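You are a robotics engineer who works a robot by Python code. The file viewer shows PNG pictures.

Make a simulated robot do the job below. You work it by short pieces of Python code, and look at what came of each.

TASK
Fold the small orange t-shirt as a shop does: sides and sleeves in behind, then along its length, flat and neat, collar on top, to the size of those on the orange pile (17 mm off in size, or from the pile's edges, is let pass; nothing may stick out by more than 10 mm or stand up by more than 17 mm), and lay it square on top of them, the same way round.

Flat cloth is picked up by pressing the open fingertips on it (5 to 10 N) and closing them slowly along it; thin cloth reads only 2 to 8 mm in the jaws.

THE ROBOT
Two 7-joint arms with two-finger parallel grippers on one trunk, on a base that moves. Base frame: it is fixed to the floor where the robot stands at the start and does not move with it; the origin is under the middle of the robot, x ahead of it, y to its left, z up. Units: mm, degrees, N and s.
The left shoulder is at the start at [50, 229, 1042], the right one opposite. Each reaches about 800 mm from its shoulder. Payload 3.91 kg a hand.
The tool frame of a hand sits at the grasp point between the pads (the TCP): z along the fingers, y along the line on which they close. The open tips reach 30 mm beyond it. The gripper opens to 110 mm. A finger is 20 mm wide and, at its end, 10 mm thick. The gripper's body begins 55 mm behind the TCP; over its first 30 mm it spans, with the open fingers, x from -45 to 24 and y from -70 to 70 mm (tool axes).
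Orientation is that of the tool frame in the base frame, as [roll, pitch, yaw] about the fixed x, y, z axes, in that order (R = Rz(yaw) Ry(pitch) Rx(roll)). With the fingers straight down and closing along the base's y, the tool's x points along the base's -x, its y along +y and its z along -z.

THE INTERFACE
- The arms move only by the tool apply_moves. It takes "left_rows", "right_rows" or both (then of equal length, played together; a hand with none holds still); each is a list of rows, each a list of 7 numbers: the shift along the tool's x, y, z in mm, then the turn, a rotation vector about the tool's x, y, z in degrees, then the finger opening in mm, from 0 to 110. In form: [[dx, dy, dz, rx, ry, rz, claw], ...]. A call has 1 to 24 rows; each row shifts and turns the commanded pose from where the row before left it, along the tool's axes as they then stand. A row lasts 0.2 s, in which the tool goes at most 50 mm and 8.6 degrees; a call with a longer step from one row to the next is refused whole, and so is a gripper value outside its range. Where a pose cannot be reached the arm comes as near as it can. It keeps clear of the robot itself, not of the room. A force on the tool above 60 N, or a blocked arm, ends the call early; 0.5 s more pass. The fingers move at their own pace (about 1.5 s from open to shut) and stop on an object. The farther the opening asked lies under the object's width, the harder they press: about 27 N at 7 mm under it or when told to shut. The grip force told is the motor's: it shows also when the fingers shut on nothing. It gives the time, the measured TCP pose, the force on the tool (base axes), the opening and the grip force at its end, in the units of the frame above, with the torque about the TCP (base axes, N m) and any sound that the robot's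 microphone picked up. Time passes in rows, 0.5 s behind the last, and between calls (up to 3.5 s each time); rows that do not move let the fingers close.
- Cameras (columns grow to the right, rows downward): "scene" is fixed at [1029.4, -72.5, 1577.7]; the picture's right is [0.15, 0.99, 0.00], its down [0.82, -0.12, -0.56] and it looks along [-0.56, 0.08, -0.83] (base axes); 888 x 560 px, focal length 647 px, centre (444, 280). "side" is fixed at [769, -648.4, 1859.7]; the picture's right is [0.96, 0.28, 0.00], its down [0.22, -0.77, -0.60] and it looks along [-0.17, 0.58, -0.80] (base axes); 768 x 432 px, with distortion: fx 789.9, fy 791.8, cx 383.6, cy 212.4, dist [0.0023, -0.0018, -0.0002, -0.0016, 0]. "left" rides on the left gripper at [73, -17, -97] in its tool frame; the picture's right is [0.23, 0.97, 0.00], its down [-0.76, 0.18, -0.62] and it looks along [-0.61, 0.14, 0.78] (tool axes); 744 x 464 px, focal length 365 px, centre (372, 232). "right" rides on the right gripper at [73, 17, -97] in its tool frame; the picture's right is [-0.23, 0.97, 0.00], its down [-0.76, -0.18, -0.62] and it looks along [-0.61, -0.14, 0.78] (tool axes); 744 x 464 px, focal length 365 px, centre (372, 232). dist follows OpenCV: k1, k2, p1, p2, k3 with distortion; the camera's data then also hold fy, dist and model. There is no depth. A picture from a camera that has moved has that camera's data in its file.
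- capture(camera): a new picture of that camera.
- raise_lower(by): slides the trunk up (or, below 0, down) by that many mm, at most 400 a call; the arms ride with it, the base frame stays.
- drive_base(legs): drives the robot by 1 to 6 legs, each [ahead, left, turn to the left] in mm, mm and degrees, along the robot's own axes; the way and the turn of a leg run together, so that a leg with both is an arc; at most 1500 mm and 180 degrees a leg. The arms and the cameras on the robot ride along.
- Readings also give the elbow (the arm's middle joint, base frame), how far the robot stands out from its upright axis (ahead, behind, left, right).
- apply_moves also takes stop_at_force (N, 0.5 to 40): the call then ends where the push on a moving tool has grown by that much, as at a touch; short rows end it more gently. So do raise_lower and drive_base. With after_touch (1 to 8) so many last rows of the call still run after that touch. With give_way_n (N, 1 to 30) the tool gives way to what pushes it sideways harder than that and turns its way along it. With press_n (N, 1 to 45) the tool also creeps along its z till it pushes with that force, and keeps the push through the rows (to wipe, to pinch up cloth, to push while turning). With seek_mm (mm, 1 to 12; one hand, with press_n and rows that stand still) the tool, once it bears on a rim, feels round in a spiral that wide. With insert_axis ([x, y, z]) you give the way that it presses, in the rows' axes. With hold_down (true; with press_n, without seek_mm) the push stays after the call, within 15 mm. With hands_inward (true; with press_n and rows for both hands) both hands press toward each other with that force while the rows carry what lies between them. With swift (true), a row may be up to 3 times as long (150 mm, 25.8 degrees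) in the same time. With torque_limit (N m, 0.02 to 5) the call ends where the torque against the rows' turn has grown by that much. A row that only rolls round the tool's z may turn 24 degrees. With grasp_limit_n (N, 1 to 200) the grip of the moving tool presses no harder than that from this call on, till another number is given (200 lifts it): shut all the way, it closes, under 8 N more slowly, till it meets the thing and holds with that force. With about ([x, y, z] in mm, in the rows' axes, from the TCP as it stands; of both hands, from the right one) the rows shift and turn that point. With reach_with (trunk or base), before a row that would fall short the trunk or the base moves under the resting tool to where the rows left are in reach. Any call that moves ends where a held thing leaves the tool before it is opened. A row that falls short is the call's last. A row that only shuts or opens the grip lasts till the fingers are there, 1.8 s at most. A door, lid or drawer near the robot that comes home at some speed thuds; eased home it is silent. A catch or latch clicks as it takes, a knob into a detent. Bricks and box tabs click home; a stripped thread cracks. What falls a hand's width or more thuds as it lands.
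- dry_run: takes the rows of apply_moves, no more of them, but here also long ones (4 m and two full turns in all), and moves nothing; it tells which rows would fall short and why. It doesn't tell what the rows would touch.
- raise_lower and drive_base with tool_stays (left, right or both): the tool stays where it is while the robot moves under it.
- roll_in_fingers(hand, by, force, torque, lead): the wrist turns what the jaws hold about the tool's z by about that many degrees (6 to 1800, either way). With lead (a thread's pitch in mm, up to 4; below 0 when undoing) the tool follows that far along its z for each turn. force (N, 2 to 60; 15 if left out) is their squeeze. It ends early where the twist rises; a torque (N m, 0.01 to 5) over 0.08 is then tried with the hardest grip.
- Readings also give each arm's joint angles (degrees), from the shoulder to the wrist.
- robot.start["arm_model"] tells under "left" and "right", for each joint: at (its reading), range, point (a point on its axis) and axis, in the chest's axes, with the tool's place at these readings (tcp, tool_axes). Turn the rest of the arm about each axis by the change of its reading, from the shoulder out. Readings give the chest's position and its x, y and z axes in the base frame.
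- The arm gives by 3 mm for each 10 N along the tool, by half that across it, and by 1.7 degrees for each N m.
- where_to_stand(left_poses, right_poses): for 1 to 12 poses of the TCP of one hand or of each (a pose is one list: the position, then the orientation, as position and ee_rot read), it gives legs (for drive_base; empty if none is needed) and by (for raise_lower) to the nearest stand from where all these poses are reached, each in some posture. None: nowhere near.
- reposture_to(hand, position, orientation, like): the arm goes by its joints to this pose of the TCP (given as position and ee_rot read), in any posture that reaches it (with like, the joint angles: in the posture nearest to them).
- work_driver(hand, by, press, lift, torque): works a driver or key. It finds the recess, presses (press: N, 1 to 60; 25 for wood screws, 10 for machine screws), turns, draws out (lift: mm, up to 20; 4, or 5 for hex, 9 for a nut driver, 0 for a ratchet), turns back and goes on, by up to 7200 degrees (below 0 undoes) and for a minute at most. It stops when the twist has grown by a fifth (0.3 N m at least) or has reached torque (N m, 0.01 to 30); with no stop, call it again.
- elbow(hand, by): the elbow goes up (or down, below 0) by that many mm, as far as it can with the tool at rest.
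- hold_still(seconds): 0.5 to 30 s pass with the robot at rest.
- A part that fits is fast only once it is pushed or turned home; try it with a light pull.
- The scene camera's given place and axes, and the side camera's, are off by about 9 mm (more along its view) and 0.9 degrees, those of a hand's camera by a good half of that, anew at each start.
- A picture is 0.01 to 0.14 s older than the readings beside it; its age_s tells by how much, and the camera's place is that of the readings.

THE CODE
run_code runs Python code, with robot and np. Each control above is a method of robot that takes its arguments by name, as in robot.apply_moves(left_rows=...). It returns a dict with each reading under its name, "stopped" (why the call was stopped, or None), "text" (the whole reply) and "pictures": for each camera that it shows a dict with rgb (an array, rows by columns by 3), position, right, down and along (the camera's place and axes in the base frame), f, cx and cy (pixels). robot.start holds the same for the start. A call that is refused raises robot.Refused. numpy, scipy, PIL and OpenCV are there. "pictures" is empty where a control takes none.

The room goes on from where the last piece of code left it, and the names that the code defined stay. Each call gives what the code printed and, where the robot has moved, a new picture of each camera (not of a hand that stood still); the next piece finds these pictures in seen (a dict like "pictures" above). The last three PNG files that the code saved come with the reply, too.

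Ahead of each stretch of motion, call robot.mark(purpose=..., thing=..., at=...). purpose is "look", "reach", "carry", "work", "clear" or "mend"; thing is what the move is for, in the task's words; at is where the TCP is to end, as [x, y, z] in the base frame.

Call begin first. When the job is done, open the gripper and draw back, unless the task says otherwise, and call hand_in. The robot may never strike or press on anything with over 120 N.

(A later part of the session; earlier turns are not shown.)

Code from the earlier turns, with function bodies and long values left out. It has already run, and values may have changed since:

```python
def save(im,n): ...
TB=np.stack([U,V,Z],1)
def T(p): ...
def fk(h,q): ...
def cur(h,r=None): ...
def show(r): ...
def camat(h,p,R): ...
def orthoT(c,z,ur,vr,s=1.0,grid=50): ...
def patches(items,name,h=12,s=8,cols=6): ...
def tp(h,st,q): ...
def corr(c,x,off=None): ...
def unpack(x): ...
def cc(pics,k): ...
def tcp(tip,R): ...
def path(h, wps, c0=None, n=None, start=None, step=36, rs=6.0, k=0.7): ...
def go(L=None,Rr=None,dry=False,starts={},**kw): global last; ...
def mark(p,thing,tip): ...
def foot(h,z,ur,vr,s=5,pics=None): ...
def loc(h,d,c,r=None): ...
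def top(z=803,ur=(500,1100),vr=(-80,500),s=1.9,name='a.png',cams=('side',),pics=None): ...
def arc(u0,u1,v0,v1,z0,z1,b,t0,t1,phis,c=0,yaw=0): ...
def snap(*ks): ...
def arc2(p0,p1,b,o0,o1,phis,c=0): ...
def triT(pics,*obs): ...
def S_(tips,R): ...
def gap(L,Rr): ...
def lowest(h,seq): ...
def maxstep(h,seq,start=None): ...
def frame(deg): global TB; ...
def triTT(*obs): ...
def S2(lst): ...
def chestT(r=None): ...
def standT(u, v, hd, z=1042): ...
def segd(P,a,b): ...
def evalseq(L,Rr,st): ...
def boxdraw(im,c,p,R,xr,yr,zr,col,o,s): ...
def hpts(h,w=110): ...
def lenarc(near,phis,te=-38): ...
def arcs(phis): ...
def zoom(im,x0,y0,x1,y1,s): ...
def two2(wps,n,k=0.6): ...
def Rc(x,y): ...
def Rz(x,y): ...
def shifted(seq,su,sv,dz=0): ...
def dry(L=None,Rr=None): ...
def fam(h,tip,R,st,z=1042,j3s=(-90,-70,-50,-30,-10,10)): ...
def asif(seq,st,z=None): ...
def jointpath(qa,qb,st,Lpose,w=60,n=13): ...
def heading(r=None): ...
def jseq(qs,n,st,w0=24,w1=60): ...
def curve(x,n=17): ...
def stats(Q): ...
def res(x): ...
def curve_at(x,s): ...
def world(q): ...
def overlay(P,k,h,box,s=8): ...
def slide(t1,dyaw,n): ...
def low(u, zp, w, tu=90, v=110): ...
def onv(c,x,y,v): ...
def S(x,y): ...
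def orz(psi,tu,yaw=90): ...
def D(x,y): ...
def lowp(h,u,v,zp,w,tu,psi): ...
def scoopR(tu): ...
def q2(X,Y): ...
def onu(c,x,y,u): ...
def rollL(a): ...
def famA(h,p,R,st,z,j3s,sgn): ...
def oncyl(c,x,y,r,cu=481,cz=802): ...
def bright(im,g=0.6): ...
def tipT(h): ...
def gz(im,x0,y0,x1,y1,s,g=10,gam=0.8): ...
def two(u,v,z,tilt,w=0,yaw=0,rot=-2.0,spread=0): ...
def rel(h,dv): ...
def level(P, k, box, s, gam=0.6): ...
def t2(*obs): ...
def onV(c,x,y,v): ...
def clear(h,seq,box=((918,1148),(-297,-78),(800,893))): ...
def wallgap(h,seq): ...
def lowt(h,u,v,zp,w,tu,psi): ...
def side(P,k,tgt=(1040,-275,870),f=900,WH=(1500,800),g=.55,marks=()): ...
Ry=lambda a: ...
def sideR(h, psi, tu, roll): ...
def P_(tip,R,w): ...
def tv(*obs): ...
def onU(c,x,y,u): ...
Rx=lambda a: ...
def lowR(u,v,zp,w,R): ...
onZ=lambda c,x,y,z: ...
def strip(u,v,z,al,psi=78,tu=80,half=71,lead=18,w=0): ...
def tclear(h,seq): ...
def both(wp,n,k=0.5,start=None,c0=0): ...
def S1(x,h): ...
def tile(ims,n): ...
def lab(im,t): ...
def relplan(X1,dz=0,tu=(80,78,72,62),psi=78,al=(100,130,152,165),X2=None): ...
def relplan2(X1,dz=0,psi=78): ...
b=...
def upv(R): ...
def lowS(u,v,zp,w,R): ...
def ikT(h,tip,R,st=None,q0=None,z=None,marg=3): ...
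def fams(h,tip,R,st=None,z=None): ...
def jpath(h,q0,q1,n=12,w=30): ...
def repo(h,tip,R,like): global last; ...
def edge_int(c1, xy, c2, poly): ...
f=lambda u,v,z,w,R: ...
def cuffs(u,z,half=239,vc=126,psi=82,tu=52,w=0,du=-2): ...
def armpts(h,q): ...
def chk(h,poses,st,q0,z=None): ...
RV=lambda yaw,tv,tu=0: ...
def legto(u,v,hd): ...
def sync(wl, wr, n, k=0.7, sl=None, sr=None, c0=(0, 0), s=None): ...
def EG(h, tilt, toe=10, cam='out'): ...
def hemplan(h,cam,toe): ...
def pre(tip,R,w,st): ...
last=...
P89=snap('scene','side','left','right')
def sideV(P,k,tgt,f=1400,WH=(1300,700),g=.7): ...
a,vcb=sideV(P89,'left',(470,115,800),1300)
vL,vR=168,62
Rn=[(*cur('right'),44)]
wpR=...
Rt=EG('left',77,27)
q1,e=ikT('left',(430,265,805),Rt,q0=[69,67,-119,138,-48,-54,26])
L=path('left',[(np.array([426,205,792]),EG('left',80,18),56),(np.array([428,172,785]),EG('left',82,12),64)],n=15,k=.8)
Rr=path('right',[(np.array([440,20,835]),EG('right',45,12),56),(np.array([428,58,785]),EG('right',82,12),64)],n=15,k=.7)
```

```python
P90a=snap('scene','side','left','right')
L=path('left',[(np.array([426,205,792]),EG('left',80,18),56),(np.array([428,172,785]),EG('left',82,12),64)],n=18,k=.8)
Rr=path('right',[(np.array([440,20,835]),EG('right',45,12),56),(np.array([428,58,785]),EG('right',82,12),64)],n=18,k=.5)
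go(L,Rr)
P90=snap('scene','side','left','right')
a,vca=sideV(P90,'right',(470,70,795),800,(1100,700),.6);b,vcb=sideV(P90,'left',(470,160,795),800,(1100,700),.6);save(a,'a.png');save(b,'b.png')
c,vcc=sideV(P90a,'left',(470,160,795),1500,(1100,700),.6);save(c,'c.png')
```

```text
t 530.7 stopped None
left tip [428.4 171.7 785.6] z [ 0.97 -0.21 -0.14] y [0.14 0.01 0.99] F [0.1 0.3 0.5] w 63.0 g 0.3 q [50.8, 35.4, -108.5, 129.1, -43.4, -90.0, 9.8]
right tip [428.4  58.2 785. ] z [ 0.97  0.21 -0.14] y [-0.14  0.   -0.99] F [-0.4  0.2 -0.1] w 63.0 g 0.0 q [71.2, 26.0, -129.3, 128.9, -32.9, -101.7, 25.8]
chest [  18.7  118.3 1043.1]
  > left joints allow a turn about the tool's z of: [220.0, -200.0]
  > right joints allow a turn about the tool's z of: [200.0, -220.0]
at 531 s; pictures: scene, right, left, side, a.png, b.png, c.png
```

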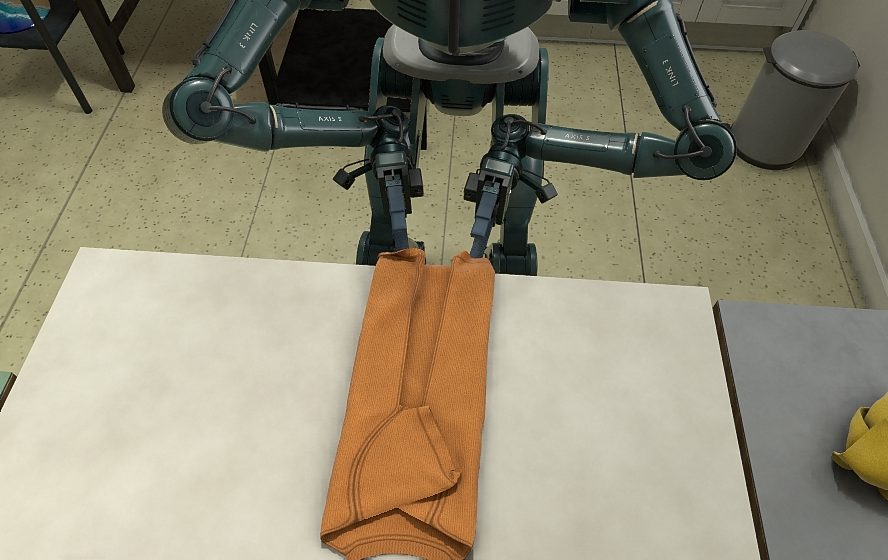

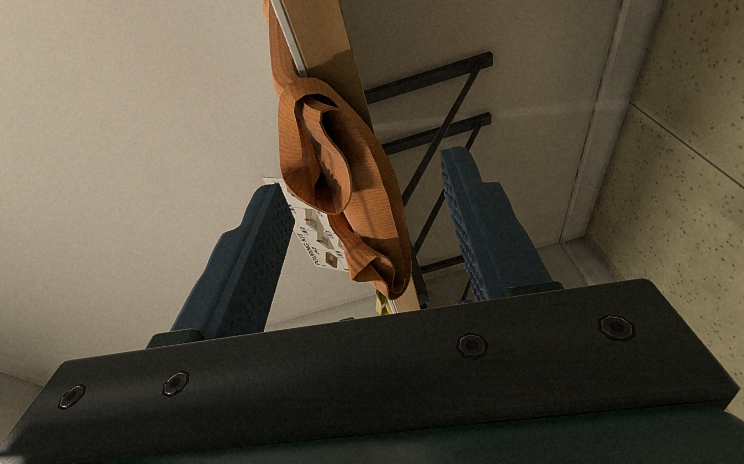

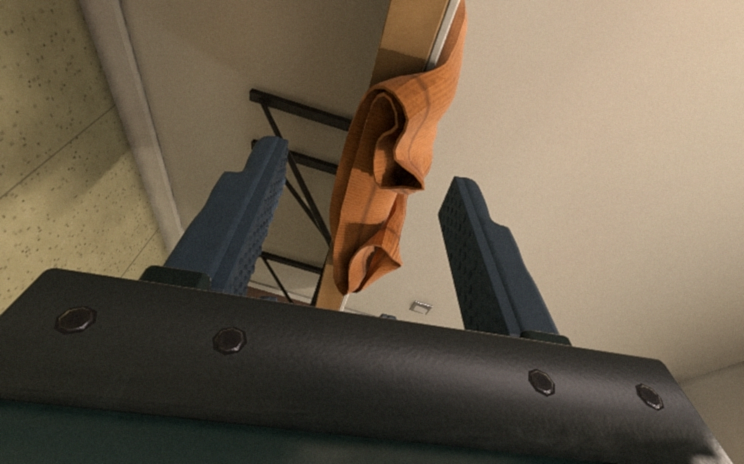

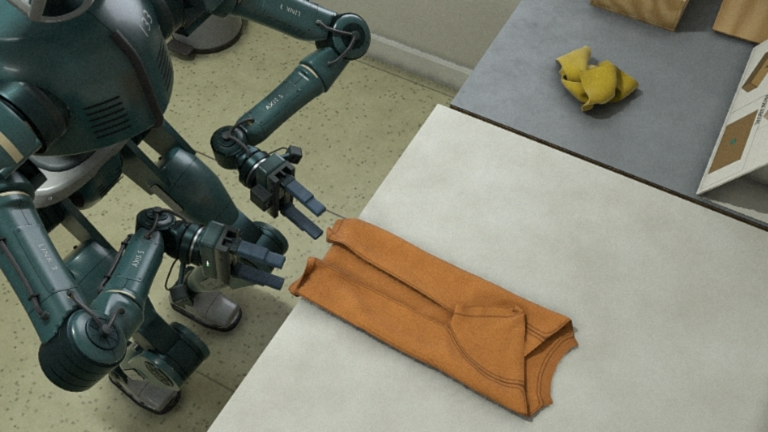

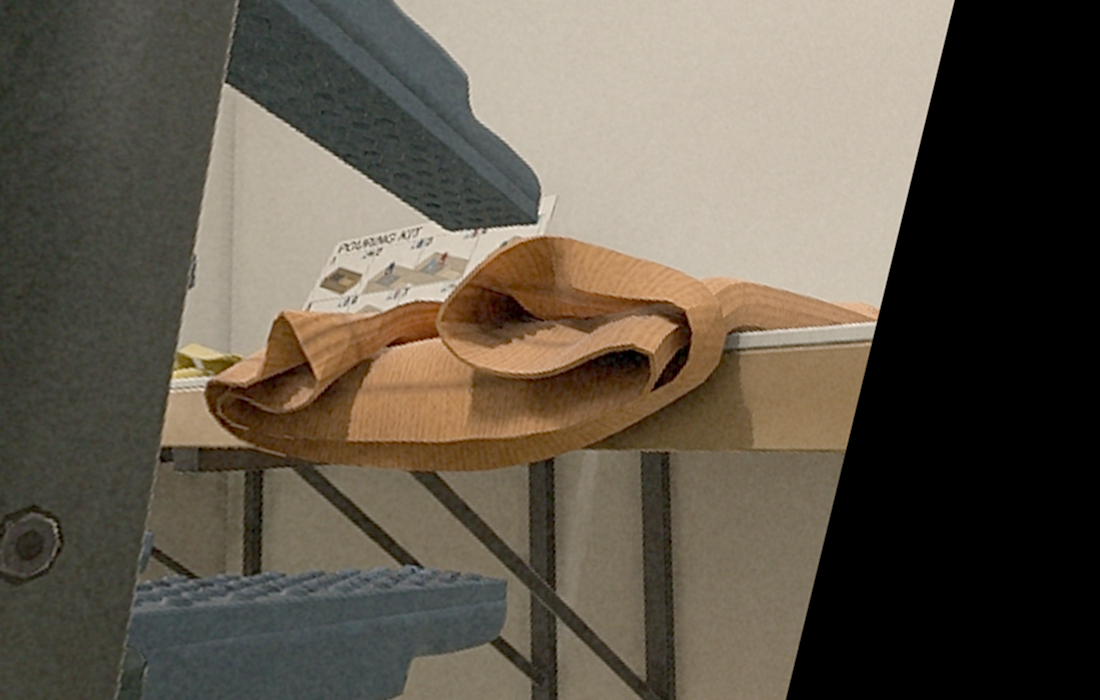

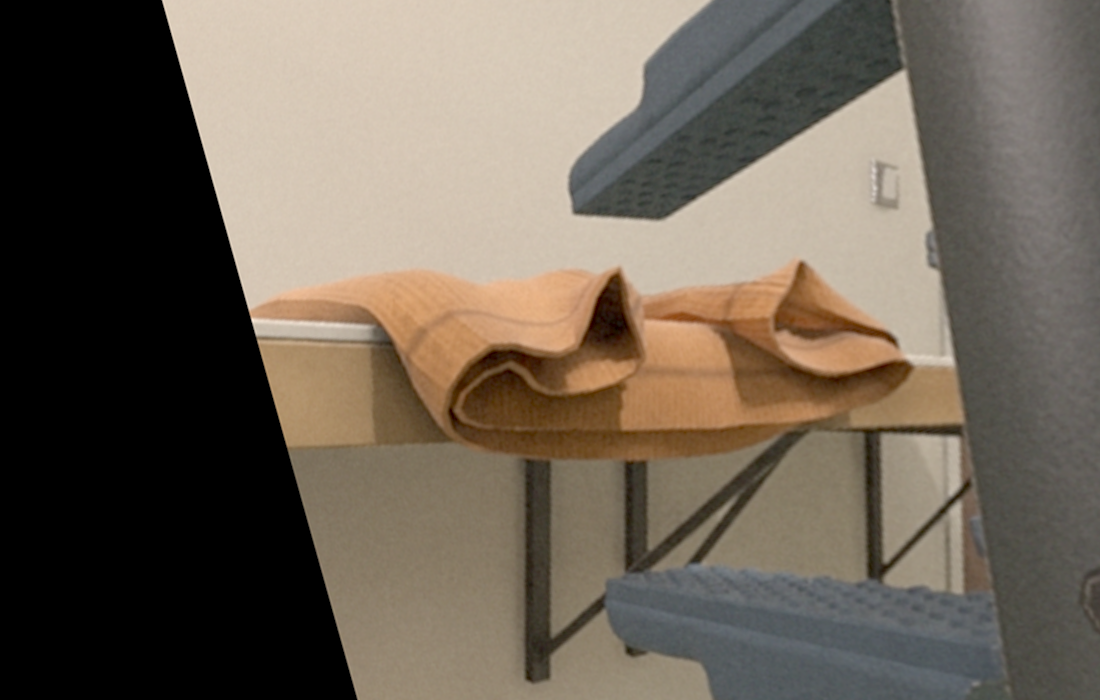

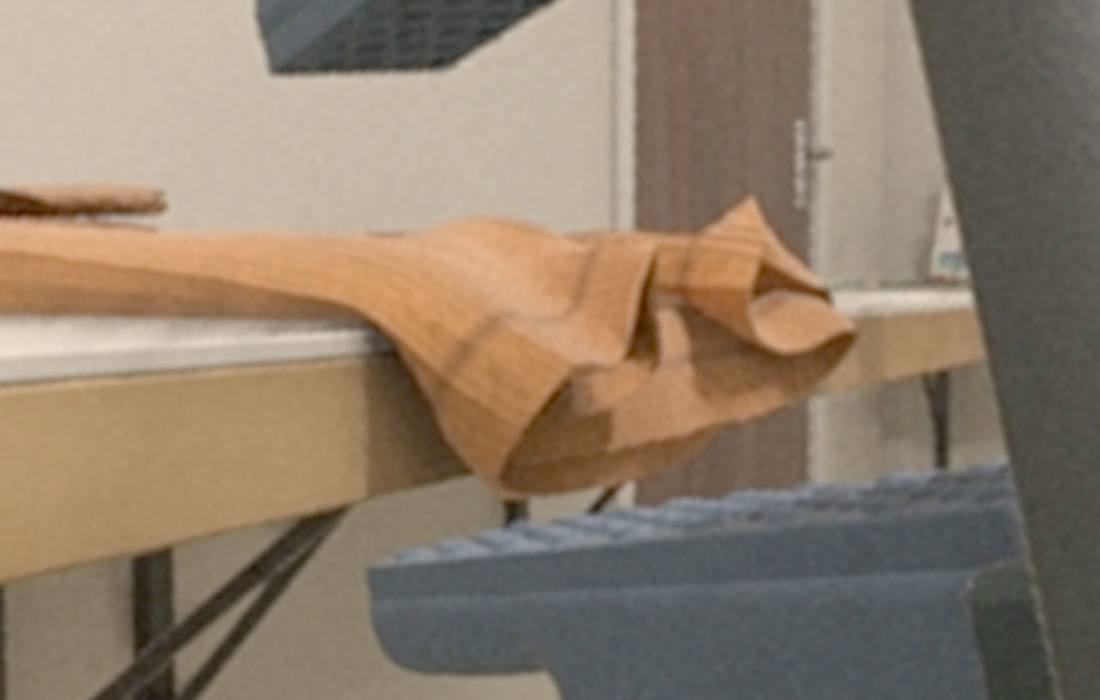

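```python
def crv(vc,poly,v):
    poly=np.array(poly,float);d=np.vstack([np.linspace(poly[i],poly[i+1],30) for i in range(len(poly)-1)])
    return np.array([onV(vc,x,y,v) for x,y in d])
def meet(A,B_):
    D=np.linalg.norm(A[:,None]-B_[None],axis=2);i,j=np.unravel_index(D.argmin(),D.shape);return A[i],round(D.min(),1)
lowRv=[(715,370),(680,405),(620,432),(560,458),(480,469),(380,468),(300,458),(240,440),(212,412)]
lowLv=[(445,420),(460,445),(500,454),(580,459),(660,457),(740,445),(820,420),(880,395),(912,368)]
lowLa=[(500,485),(520,496),(570,492),(640,472),(700,440),(780,405),(855,340)]
for v in(55,62,70,90,115,140,160,168,175):
    print(v,meet(crv(vca,lowRv,v),crv(vcb,lowLv,v)),meet(crv(vcb,lowLv,v),crv(vcc,lowLa,v)))
print('flap corners',tv((vca,440,325),(vcb,772,325)),tv((vca,550,238),(vcb,801,262)),tv((vca,283,312),(vcb,619,268)),tv((vca,318,385),(vcb,641,362)))
print('table edge',onZ(cc(P89,'right'),330,52,800),onV(vca,725,338,20),onV(vcb,380,323,205))
```

```text
55 (array([475.8,  55. , 775.6]), np.float64(0.1)) (array([462.1,  55. , 780.7]), np.float64(0.1))
62 (array([478.8,  62. , 773.6]), np.float64(0.1)) (array([462.2,  62. , 779. ]), np.float64(0.2))
70 (array([481.9,  70. , 771.3]), np.float64(0.1)) (array([468.8,  70. , 775.2]), np.float64(0.2))
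90 (array([489.3,  90. , 767.5]), np.float64(0.1)) (array([476.6,  90. , 769.8]), np.float64(0.3))
115 (array([512.2, 115. , 765. ]), np.float64(0.1)) (array([472.7, 115. , 769. ]), np.float64(0.1))
140 (array([434.2, 140. , 774.1]), np.float64(0.2)) (array([491.5, 140. , 767.8]), np.float64(0.1))
160 (array([454.1, 160. , 771.2]), np.float64(0.1)) (array([477.9, 160. , 770.3]), np.float64(0.1))
168 (array([456.1, 168. , 771.9]), np.float64(0.1)) (array([469.5, 168. , 771.3]), np.float64(0.1))
175 (array([457.9, 175. , 772.5]), np.float64(0.2)) (array([467.6, 175. , 772.1]), np.float64(0.1))
flap corners (array([458.8,  95.1, 802.4]), [0.7, 0.7]) (array([468.7,  69.3, 822.6]), [1.1, 1.1]) (array([454.6, 152.7, 810.9]), [1.9, 1.9]) (array([459.2, 141.9, 790.3]), [2.0, 2.0])
table edge [488.8 -51.8 800. ] [456.6  20.  793.7] [462.9 205.  798.6]
at 531 s; pictures: none, as the robot has not moved
```

```python
def scoop(h,v,pts,toe=12):
    return [lowS(u,v,z,w,EG(h,t,toe)) for u,z,t,w in pts]
pL=[(458,758,86,70),(475,764,88,70),(475,773,88,70),(471.5,781,87,68),(467.5,790,86,64),(465,799,84,60),(470,801,82,56)]
pR=[(458,762,86,70),(475,768,88,70),(475,777,88,70),(471.5,784,87,68),(467.5,792,86,64),(465,799,84,60),(470,801,82,56)]
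L,Rr=sync(scoop('left',167,pL),scoop('right',64,pR),16,k=.4,c0=(63,63),s=[0,2,3.3,4.3,5.3,6.3,7.3,8.3])
print(tclear('left',L),tclear('right',Rr),gap(L,Rr).min())
mark('reach','hem of the small orange t-shirt',(470,114,805))
go(L,Rr)
P91=snap('scene','side','left','right')
a,vca=sideV(P91,'right',(470,70,805),800,(1100,600),.6);b,vcb=sideV(P91,'left',(470,160,805),800,(1100,600),.6);save(np.vstack([a,b]),'a.png')
```

```text
[39. 33. 27. 25. 16. 10.  6.  4.  5.  8. 10. 12. 14. 14. 12.  9.] [39. 33. 27. 25. 16.  7.  4.  4.  5.  8. 10. 12. 14. 14. 12.  9.] 52.0
t 534.3 stopped None
left tip [473.9 167.6 829.1] z [ 0.97 -0.21 -0.13] y [ 0.13 -0.01  0.99] F [0.2 0.  0.3] w 57.3 g 0.1 q [57.8, 35.5, -102.1, 129.3, -32.8, -86.6, 6.4]
right tip [474.   64.1 828.6] z [ 0.97  0.2  -0.13] y [-0.14 -0.   -0.99] F [-0.4 -0.2 -0.2] w 57.0 g 0.0 q [72.1, 31.4, -116.2, 129.1, -27.0, -91.9, 17.7]
chest [  18.6  118.3 1043.6]
  > left joints allow a turn about the tool's z of: [220.0, -220.0]
  > right joints allow a turn about the tool's z of: [220.0, -220.0]
at 534 s; pictures: scene, right, left, side, a.png
```

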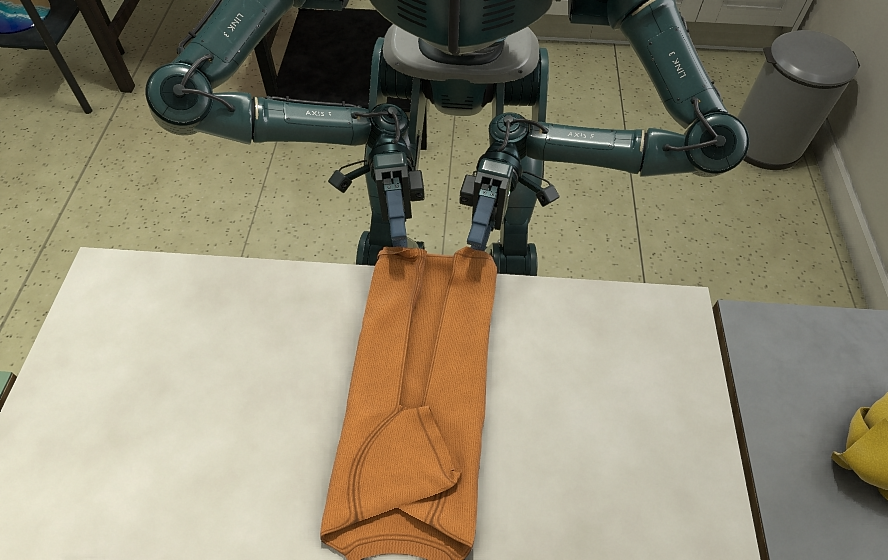

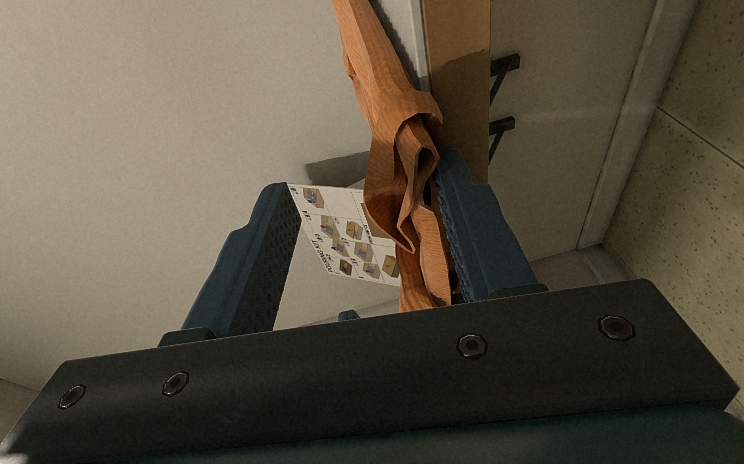

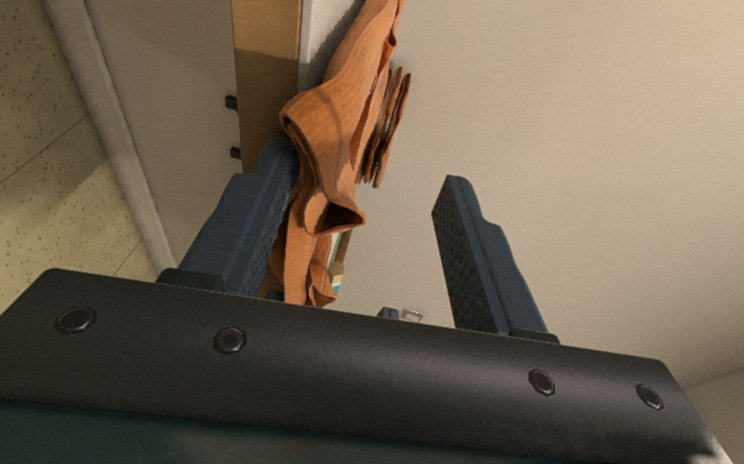

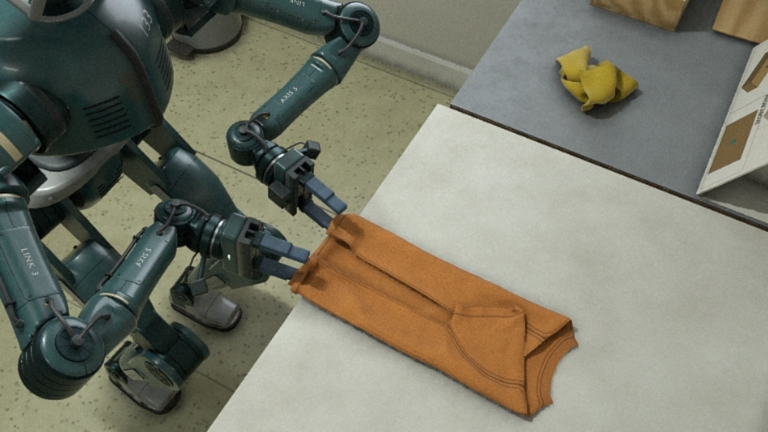

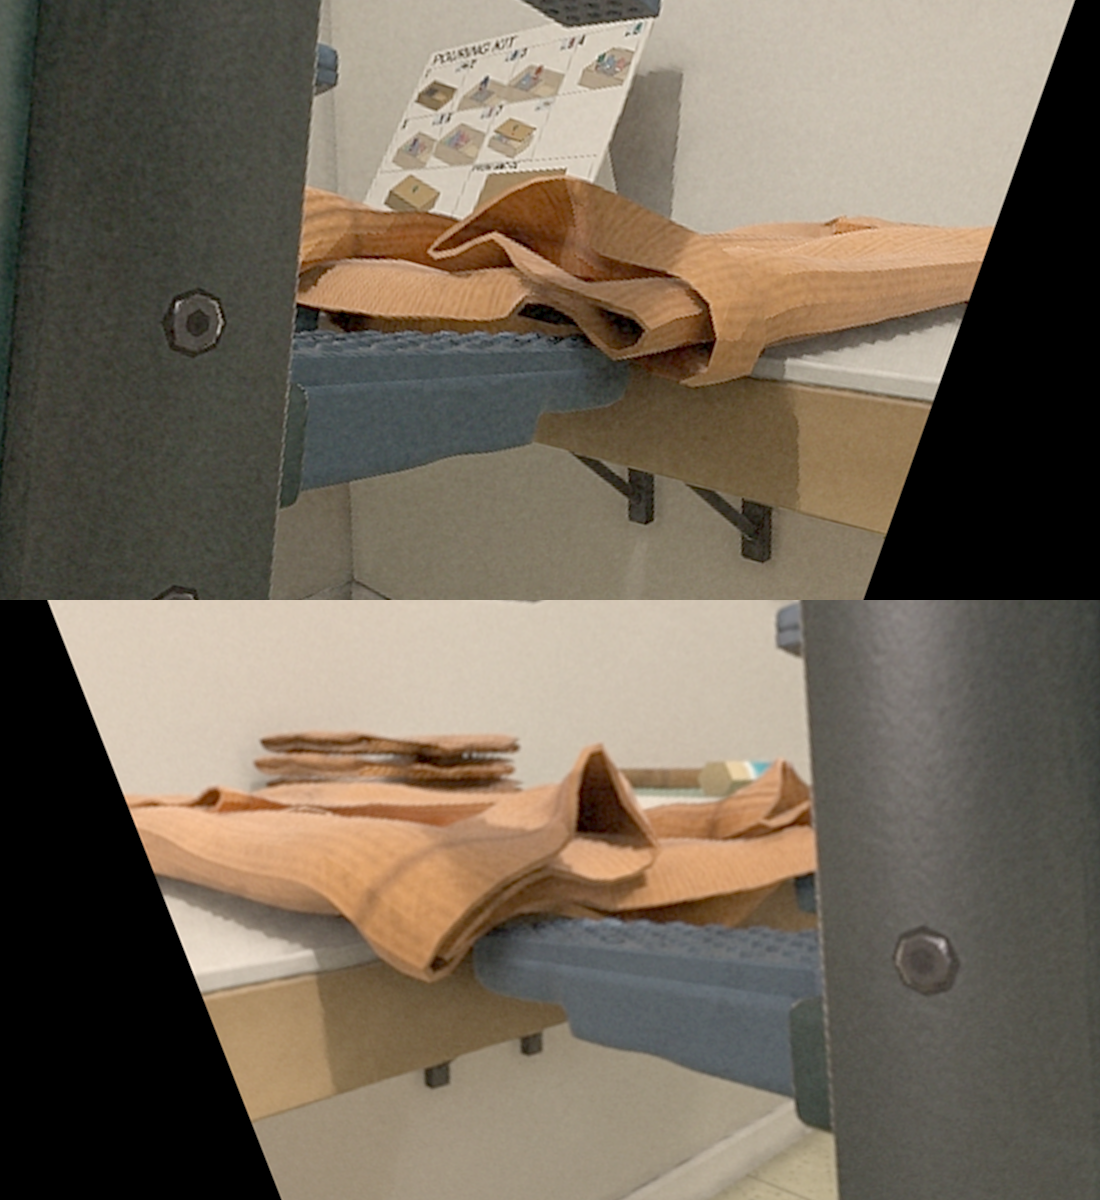

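```python
cl_=[(473,801,81,46),(474,801,80,34),(474,801,80,22),(474,801,80,12),(474,801,80,3),(474,802,80,0),(474,802,80,0),(474,802,80,0),(472,808,78,0),(468,818,75,0)]
L=[P_(*x) for x in scoop('left',167,cl_)];Rr=[P_(*x) for x in scoop('right',64,cl_)]
go(L,Rr)
P92=snap('scene','side','left','right')
a,vca=sideV(P92,'right',(470,70,818),800,(1100,600),.6);b,vcb=sideV(P92,'left',(470,160,818),800,(1100,600),.6);save(np.vstack([a,b]),'a.png')
save(orthoT(cc(P92,'scene'),815,(420,890),(-60,280),2.4),'b.png')
```

```text
t 537.7 stopped None
left tip [468.3 166.8 818.4] z [ 0.94 -0.21 -0.26] y [ 0.26 -0.    0.96] F [ 0.3 -0.1  0.4] w 4.8 g 17.1 q [58.3, 35.7, -99.6, 131.5, -23.1, -86.5, 5.3]
right tip [468.4  62.6 818.2] z [ 0.94  0.21 -0.26] y [-0.26 -0.   -0.96] F [ 0.1 -0.1  0.1] w 5.1 g 16.6 q [73.0, 32.7, -114.0, 131.5, -18.4, -89.5, 17.1]
chest [  18.7  118.3 1043.4]
  > left joints allow a turn about the tool's z of: [230.0, -220.0]
  > right joints allow a turn about the tool's z of: [230.0, -230.0]
at 538 s; pictures: scene, right, left, side, a.png, b.png
```

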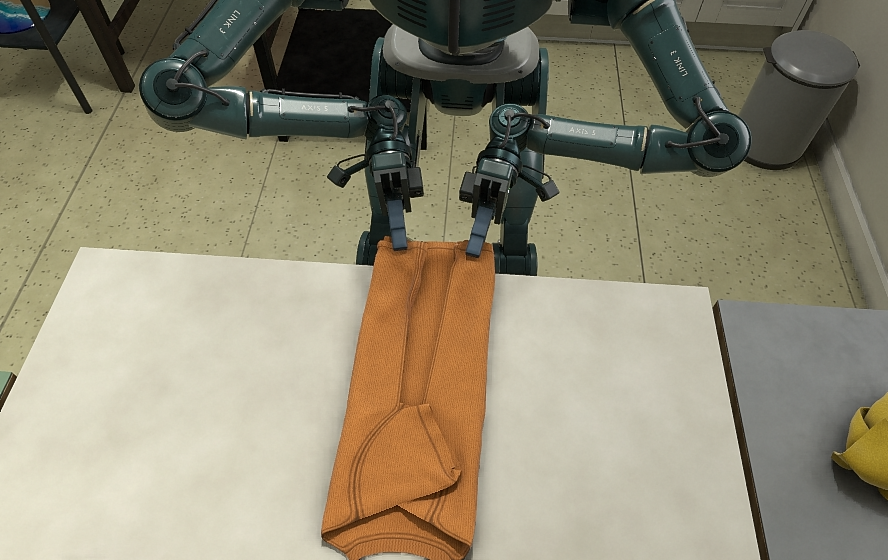

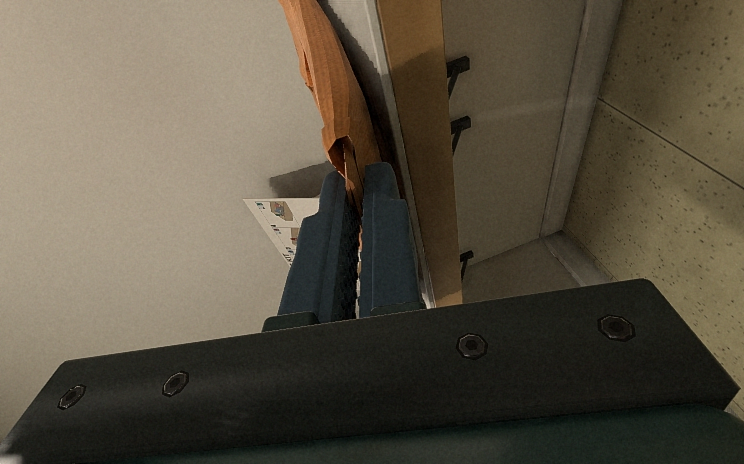

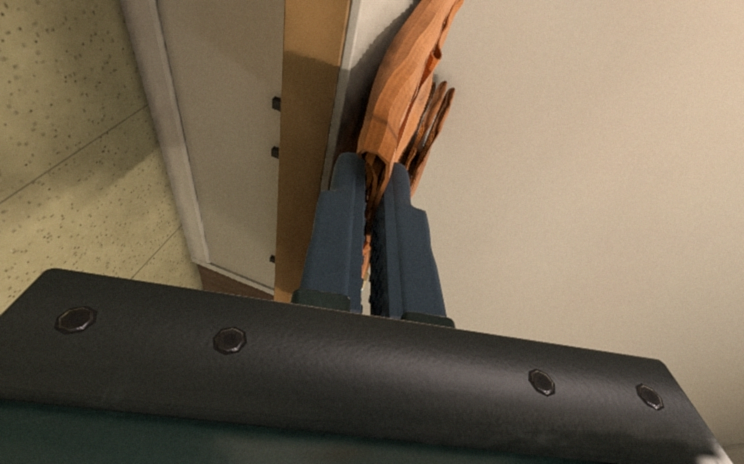

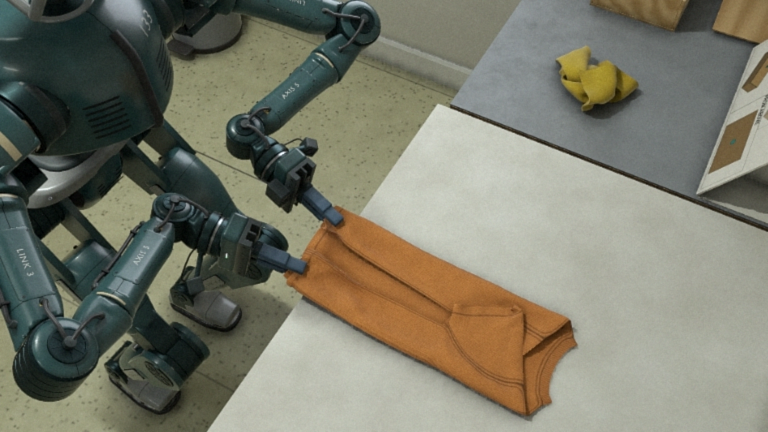

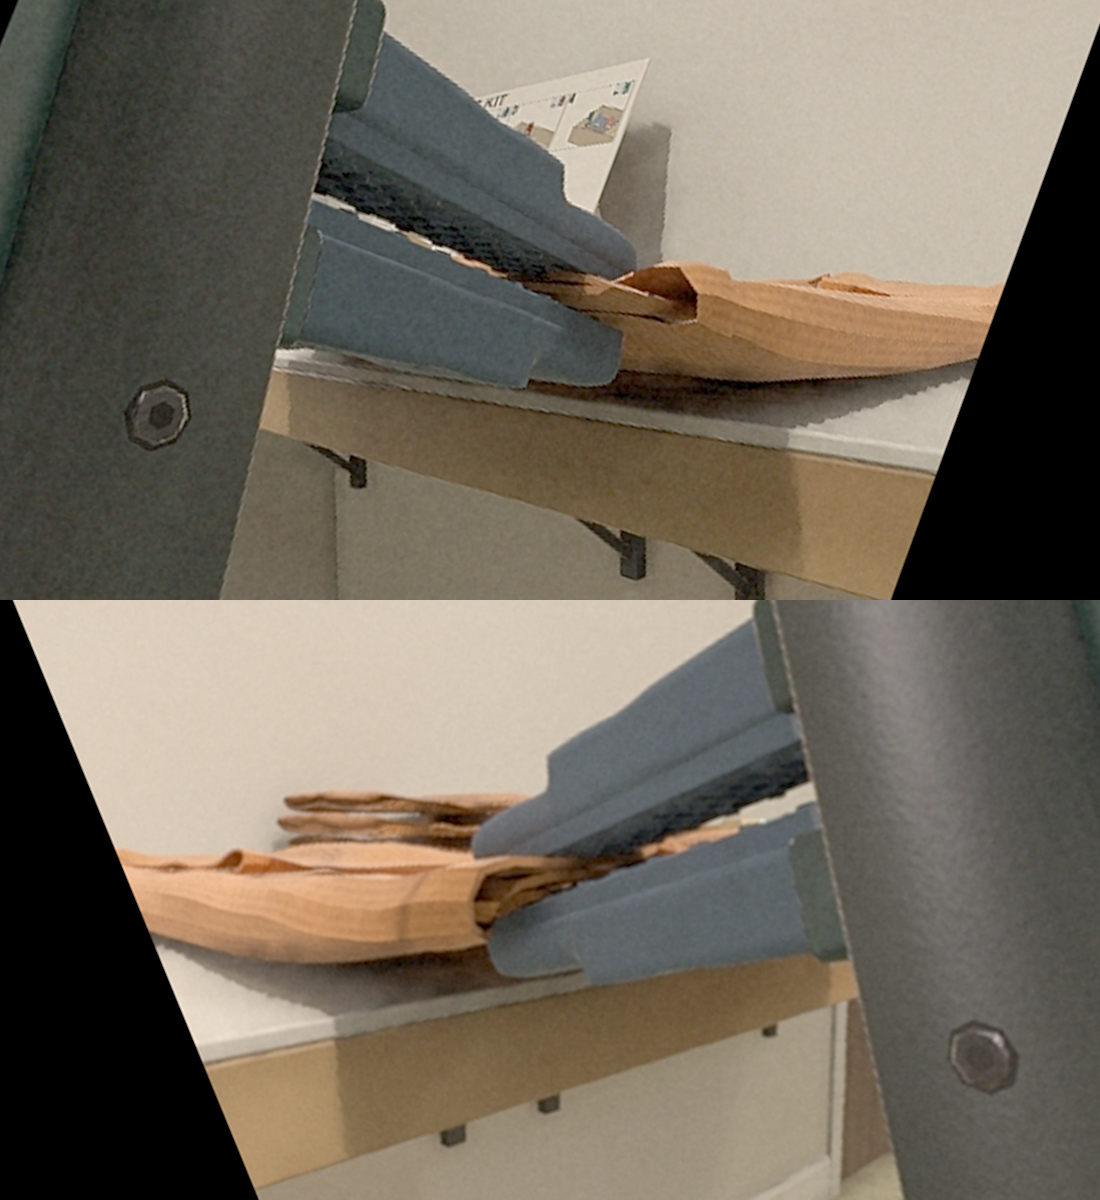

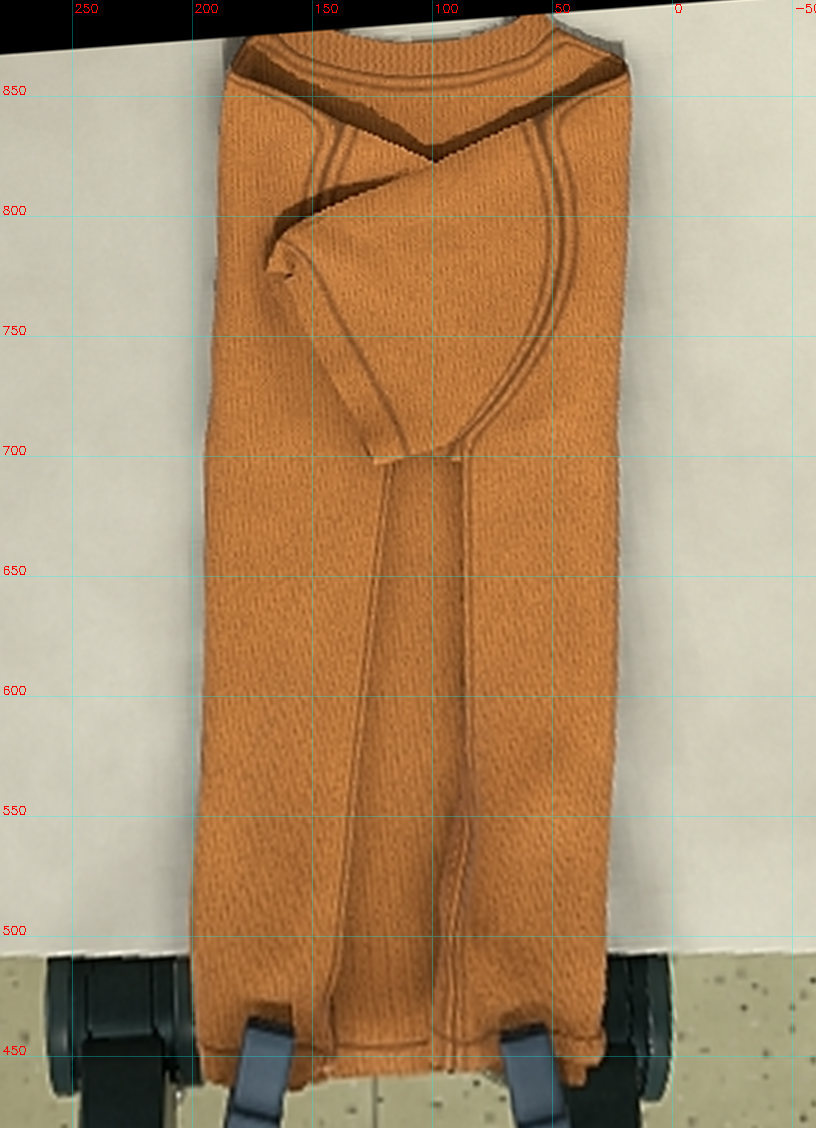

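```python
def pair(u,vc,z,tilt,w=0,half=52,toe=12,du=0):
    return {'left':(np.array([u+du,vc+half,z],float),EG('left',tilt,toe),w),'right':(np.array([u-du,vc-half,z],float),EG('right',tilt,toe),w)}
wpA=[pair(488,114,868,55),pair(535,112.5,928,32),pair(610,110,978,12)]
La,Ra=both(wpA,14,k=.7)
print(dry(La,Ra),gap(La,Ra).min())
wpB=[pair(680,108,990,2),pair(750,105.5,950,-9),pair(800,104,890,-19),pair(832,103,842,-26)]
Lb,Rb=both(wpB,9,k=.7,start=(La[-1][:2],Ra[-1][:2]))
for su in(300,330,350):
    print(su,dry(La[1::2]+asif([La[-1]]+Lb,(su,110,-.5)),Ra[1::2]+asif([Ra[-1]]+Rb,(su,110,-.5)))[:400])
```

```text
every row is in reach 52.0
300 every row is in reach
330 every row is in reach
350 every row is in reach
at 538 s; pictures: scene, side
```

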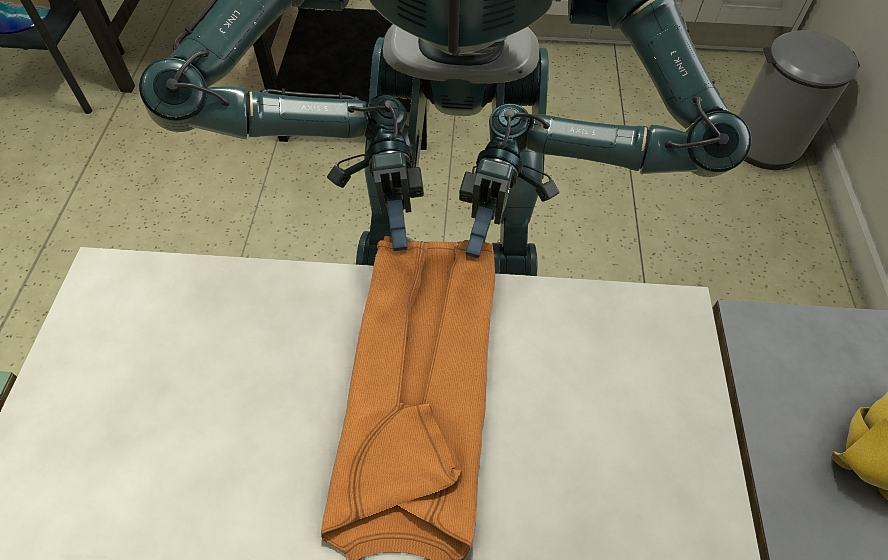

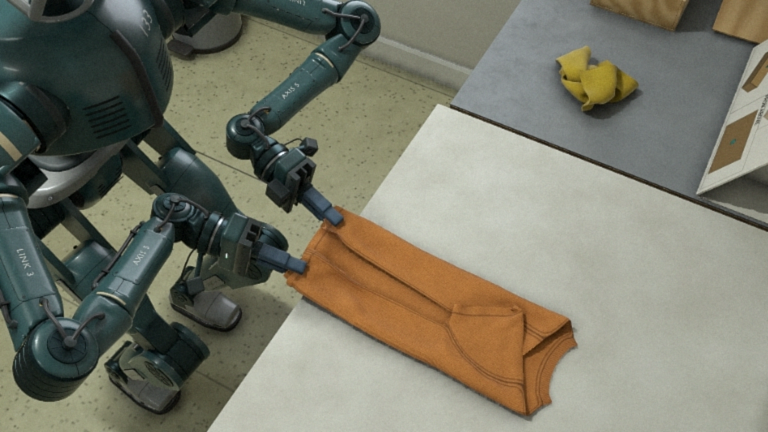

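```python
mark('work','hem of the small orange t-shirt, length fold',(835,103,840))
if go(La,Ra):
    P93a=snap('scene','side','left','right')
    last=robot.drive_base(legs=[legto(305,110,0)],tool_stays='both');show(last)
P93=snap('scene','side','left','right')
save(np.hstack([bright(zoom(P['side']['rgb'],300,120,620,432,3),.75) for P in(P93a,P93)]),'a.png')
```

```text
t 541.1 stopped None
left tip [609.2 161.8 977.8] z [ 0.21 -0.21 -0.96] y [0.98 0.   0.21] F [-0.  -0.3 -0.2] w 4.6 g 16.6 q [92.3, 14.8, -63.9, 66.2, 79.3, -98.1, -41.1]
right tip [610.   58.7 978.3] z [ 0.21  0.21 -0.96] y [-0.98 -0.   -0.21] F [-0.3 -0.1 -0.4] w 4.8 g 16.7 q [101.5, 18.2, -81.1, 66.1, 94.1, -88.7, -42.5]
chest [  18.8  118.2 1042.1]
  > left joints allow a turn about the tool's z of: [130.0, -220.0]
  > right joints allow a turn about the tool's z of: [210.0, -130.0]
t 547.5 stopped None
left tip [606.8 163.8 978. ] z [ 0.2  -0.21 -0.96] y [0.98 0.   0.21] F [-0.1 -0.6 -0.1] w 4.6 g 16.1 q [89.6, 27.4, -55.4, 131.7, 98.4, -106.9, 12.7]
right tip [607.7  59.7 978.1] z [ 0.2   0.21 -0.95] y [-0.98 -0.   -0.21] F [-0.2  0.8  0. ] w 4.8 g 16.7 q [108.4, 35.0, -74.0, 131.6, 105.3, -88.8, 8.8]
chest [ 302.5  110.3 1043.6]
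at 547 s; pictures: scene, right, left, side, a.png
```

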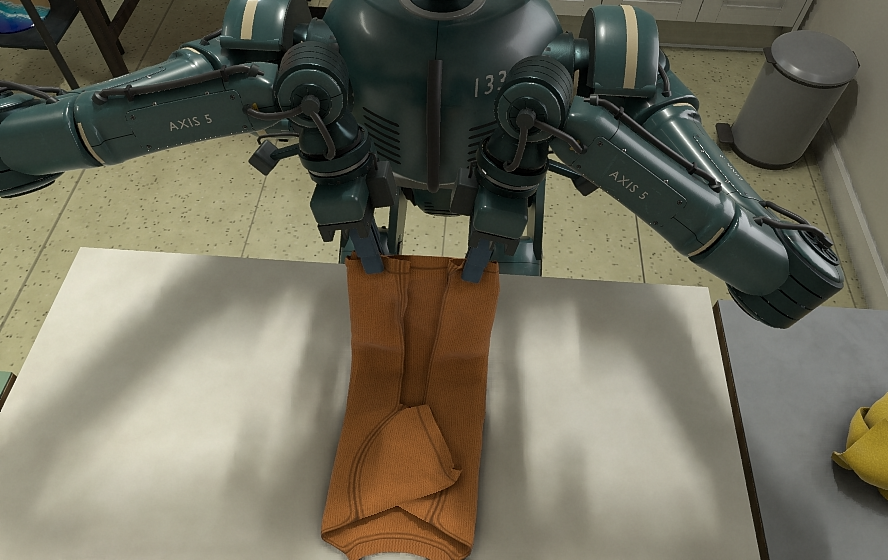

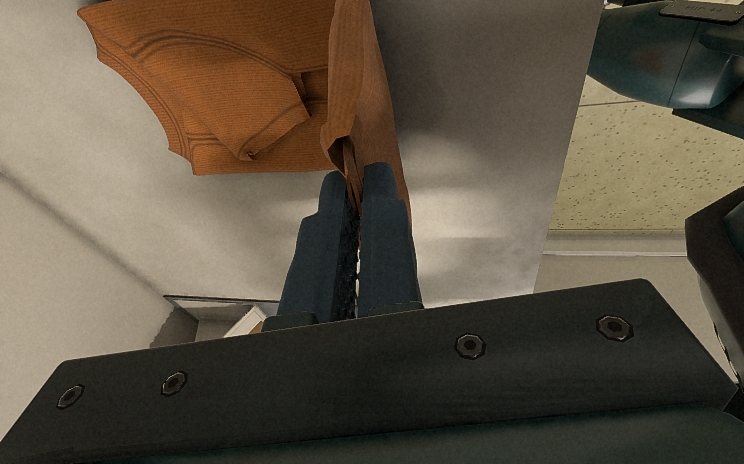

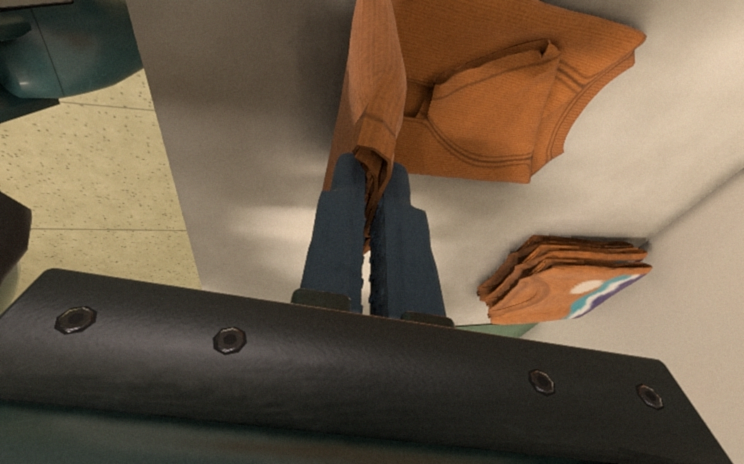

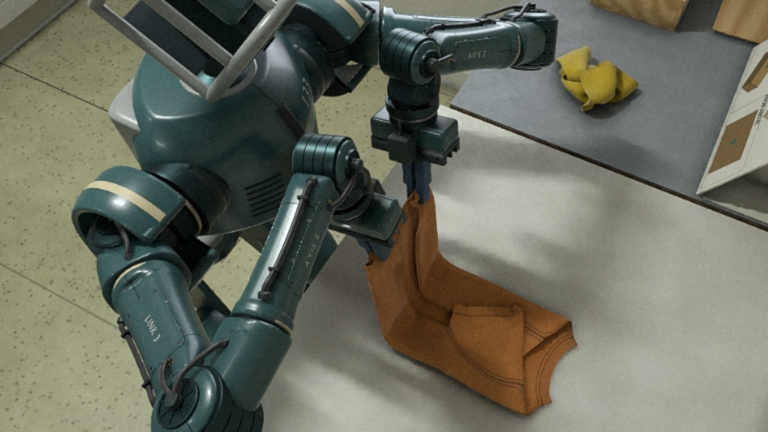

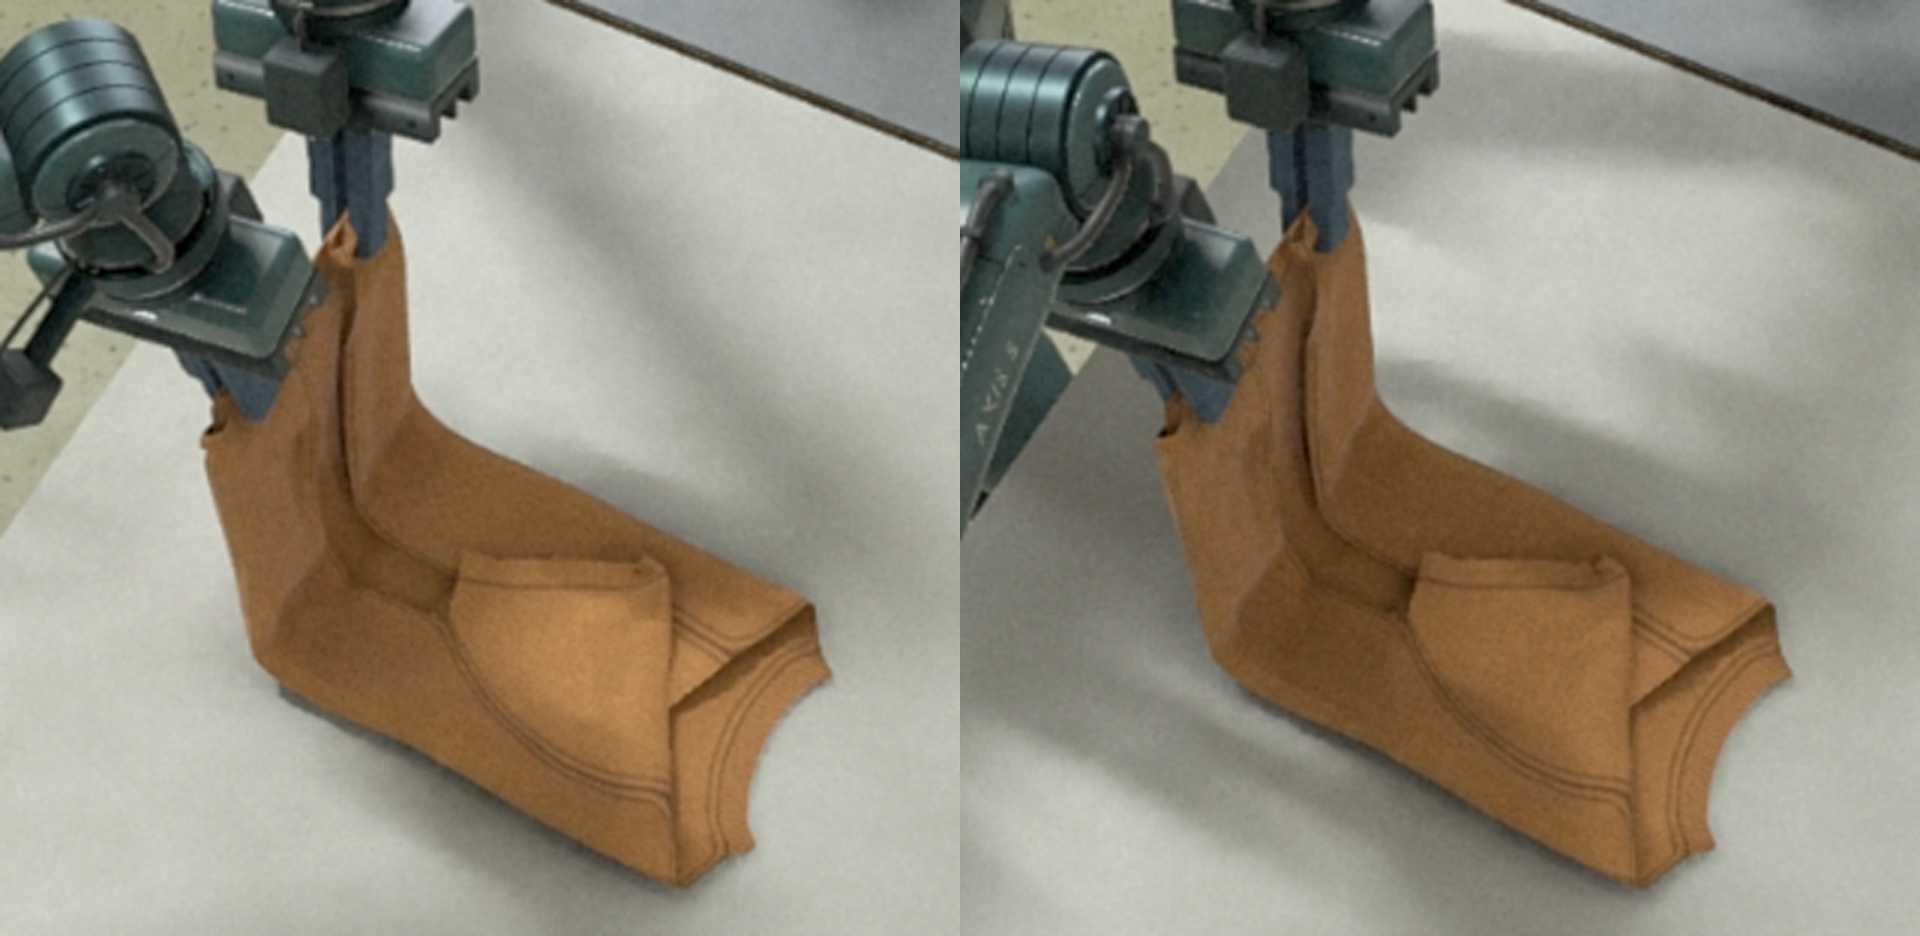

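```python
print(last['left_elbow'],last['right_elbow'])
wpB=[pair(675,108,1002,2),pair(745,105.5,965,-9),pair(797,104,903,-19),pair(830,103,846,-26)]
Lb,Rb=both(wpB,17,k=.7)
go(Lb,Rb)
P94=snap('scene','side','left','right')
a,vca=sideV(P94,'right',(800,60,820),600,(1300,600),.6);b,vcb=sideV(P94,'left',(800,150,820),600,(1300,600),.6);save(np.vstack([a,b]),'a.png')
save(bright(zoom(P94['side']['rgb'],380,220,620,432,5),.75),'b.png')
```

```text
[722.1, 316.0, 1052.9] [526.9, -406.8, 1131.9]
t 551.3 stopped None
left tip [830.1 155.4 845.9] z [-0.42 -0.21 -0.88] y [ 0.9   0.   -0.43] F [-0.7 -0.7  0.4] w 4.6 g 16.8 q [85.4, 5.1, -78.0, 39.3, 103.3, -107.4, -49.4]
right tip [830.   50.9 845.5] z [-0.43  0.21 -0.88] y [-0.9  -0.    0.43] F [-0.2 -0.  -0.3] w 4.8 g 16.9 q [87.6, 8.5, -84.9, 42.1, 109.9, -105.3, -50.0]
chest [ 302.5  110.1 1044.8]
  > left joints allow a turn about the tool's z of: [120.0, -220.0]
  > right joints allow a turn about the tool's z of: [230.0, -120.0]
at 551 s; pictures: scene, right, left, side, a.png, b.png
```

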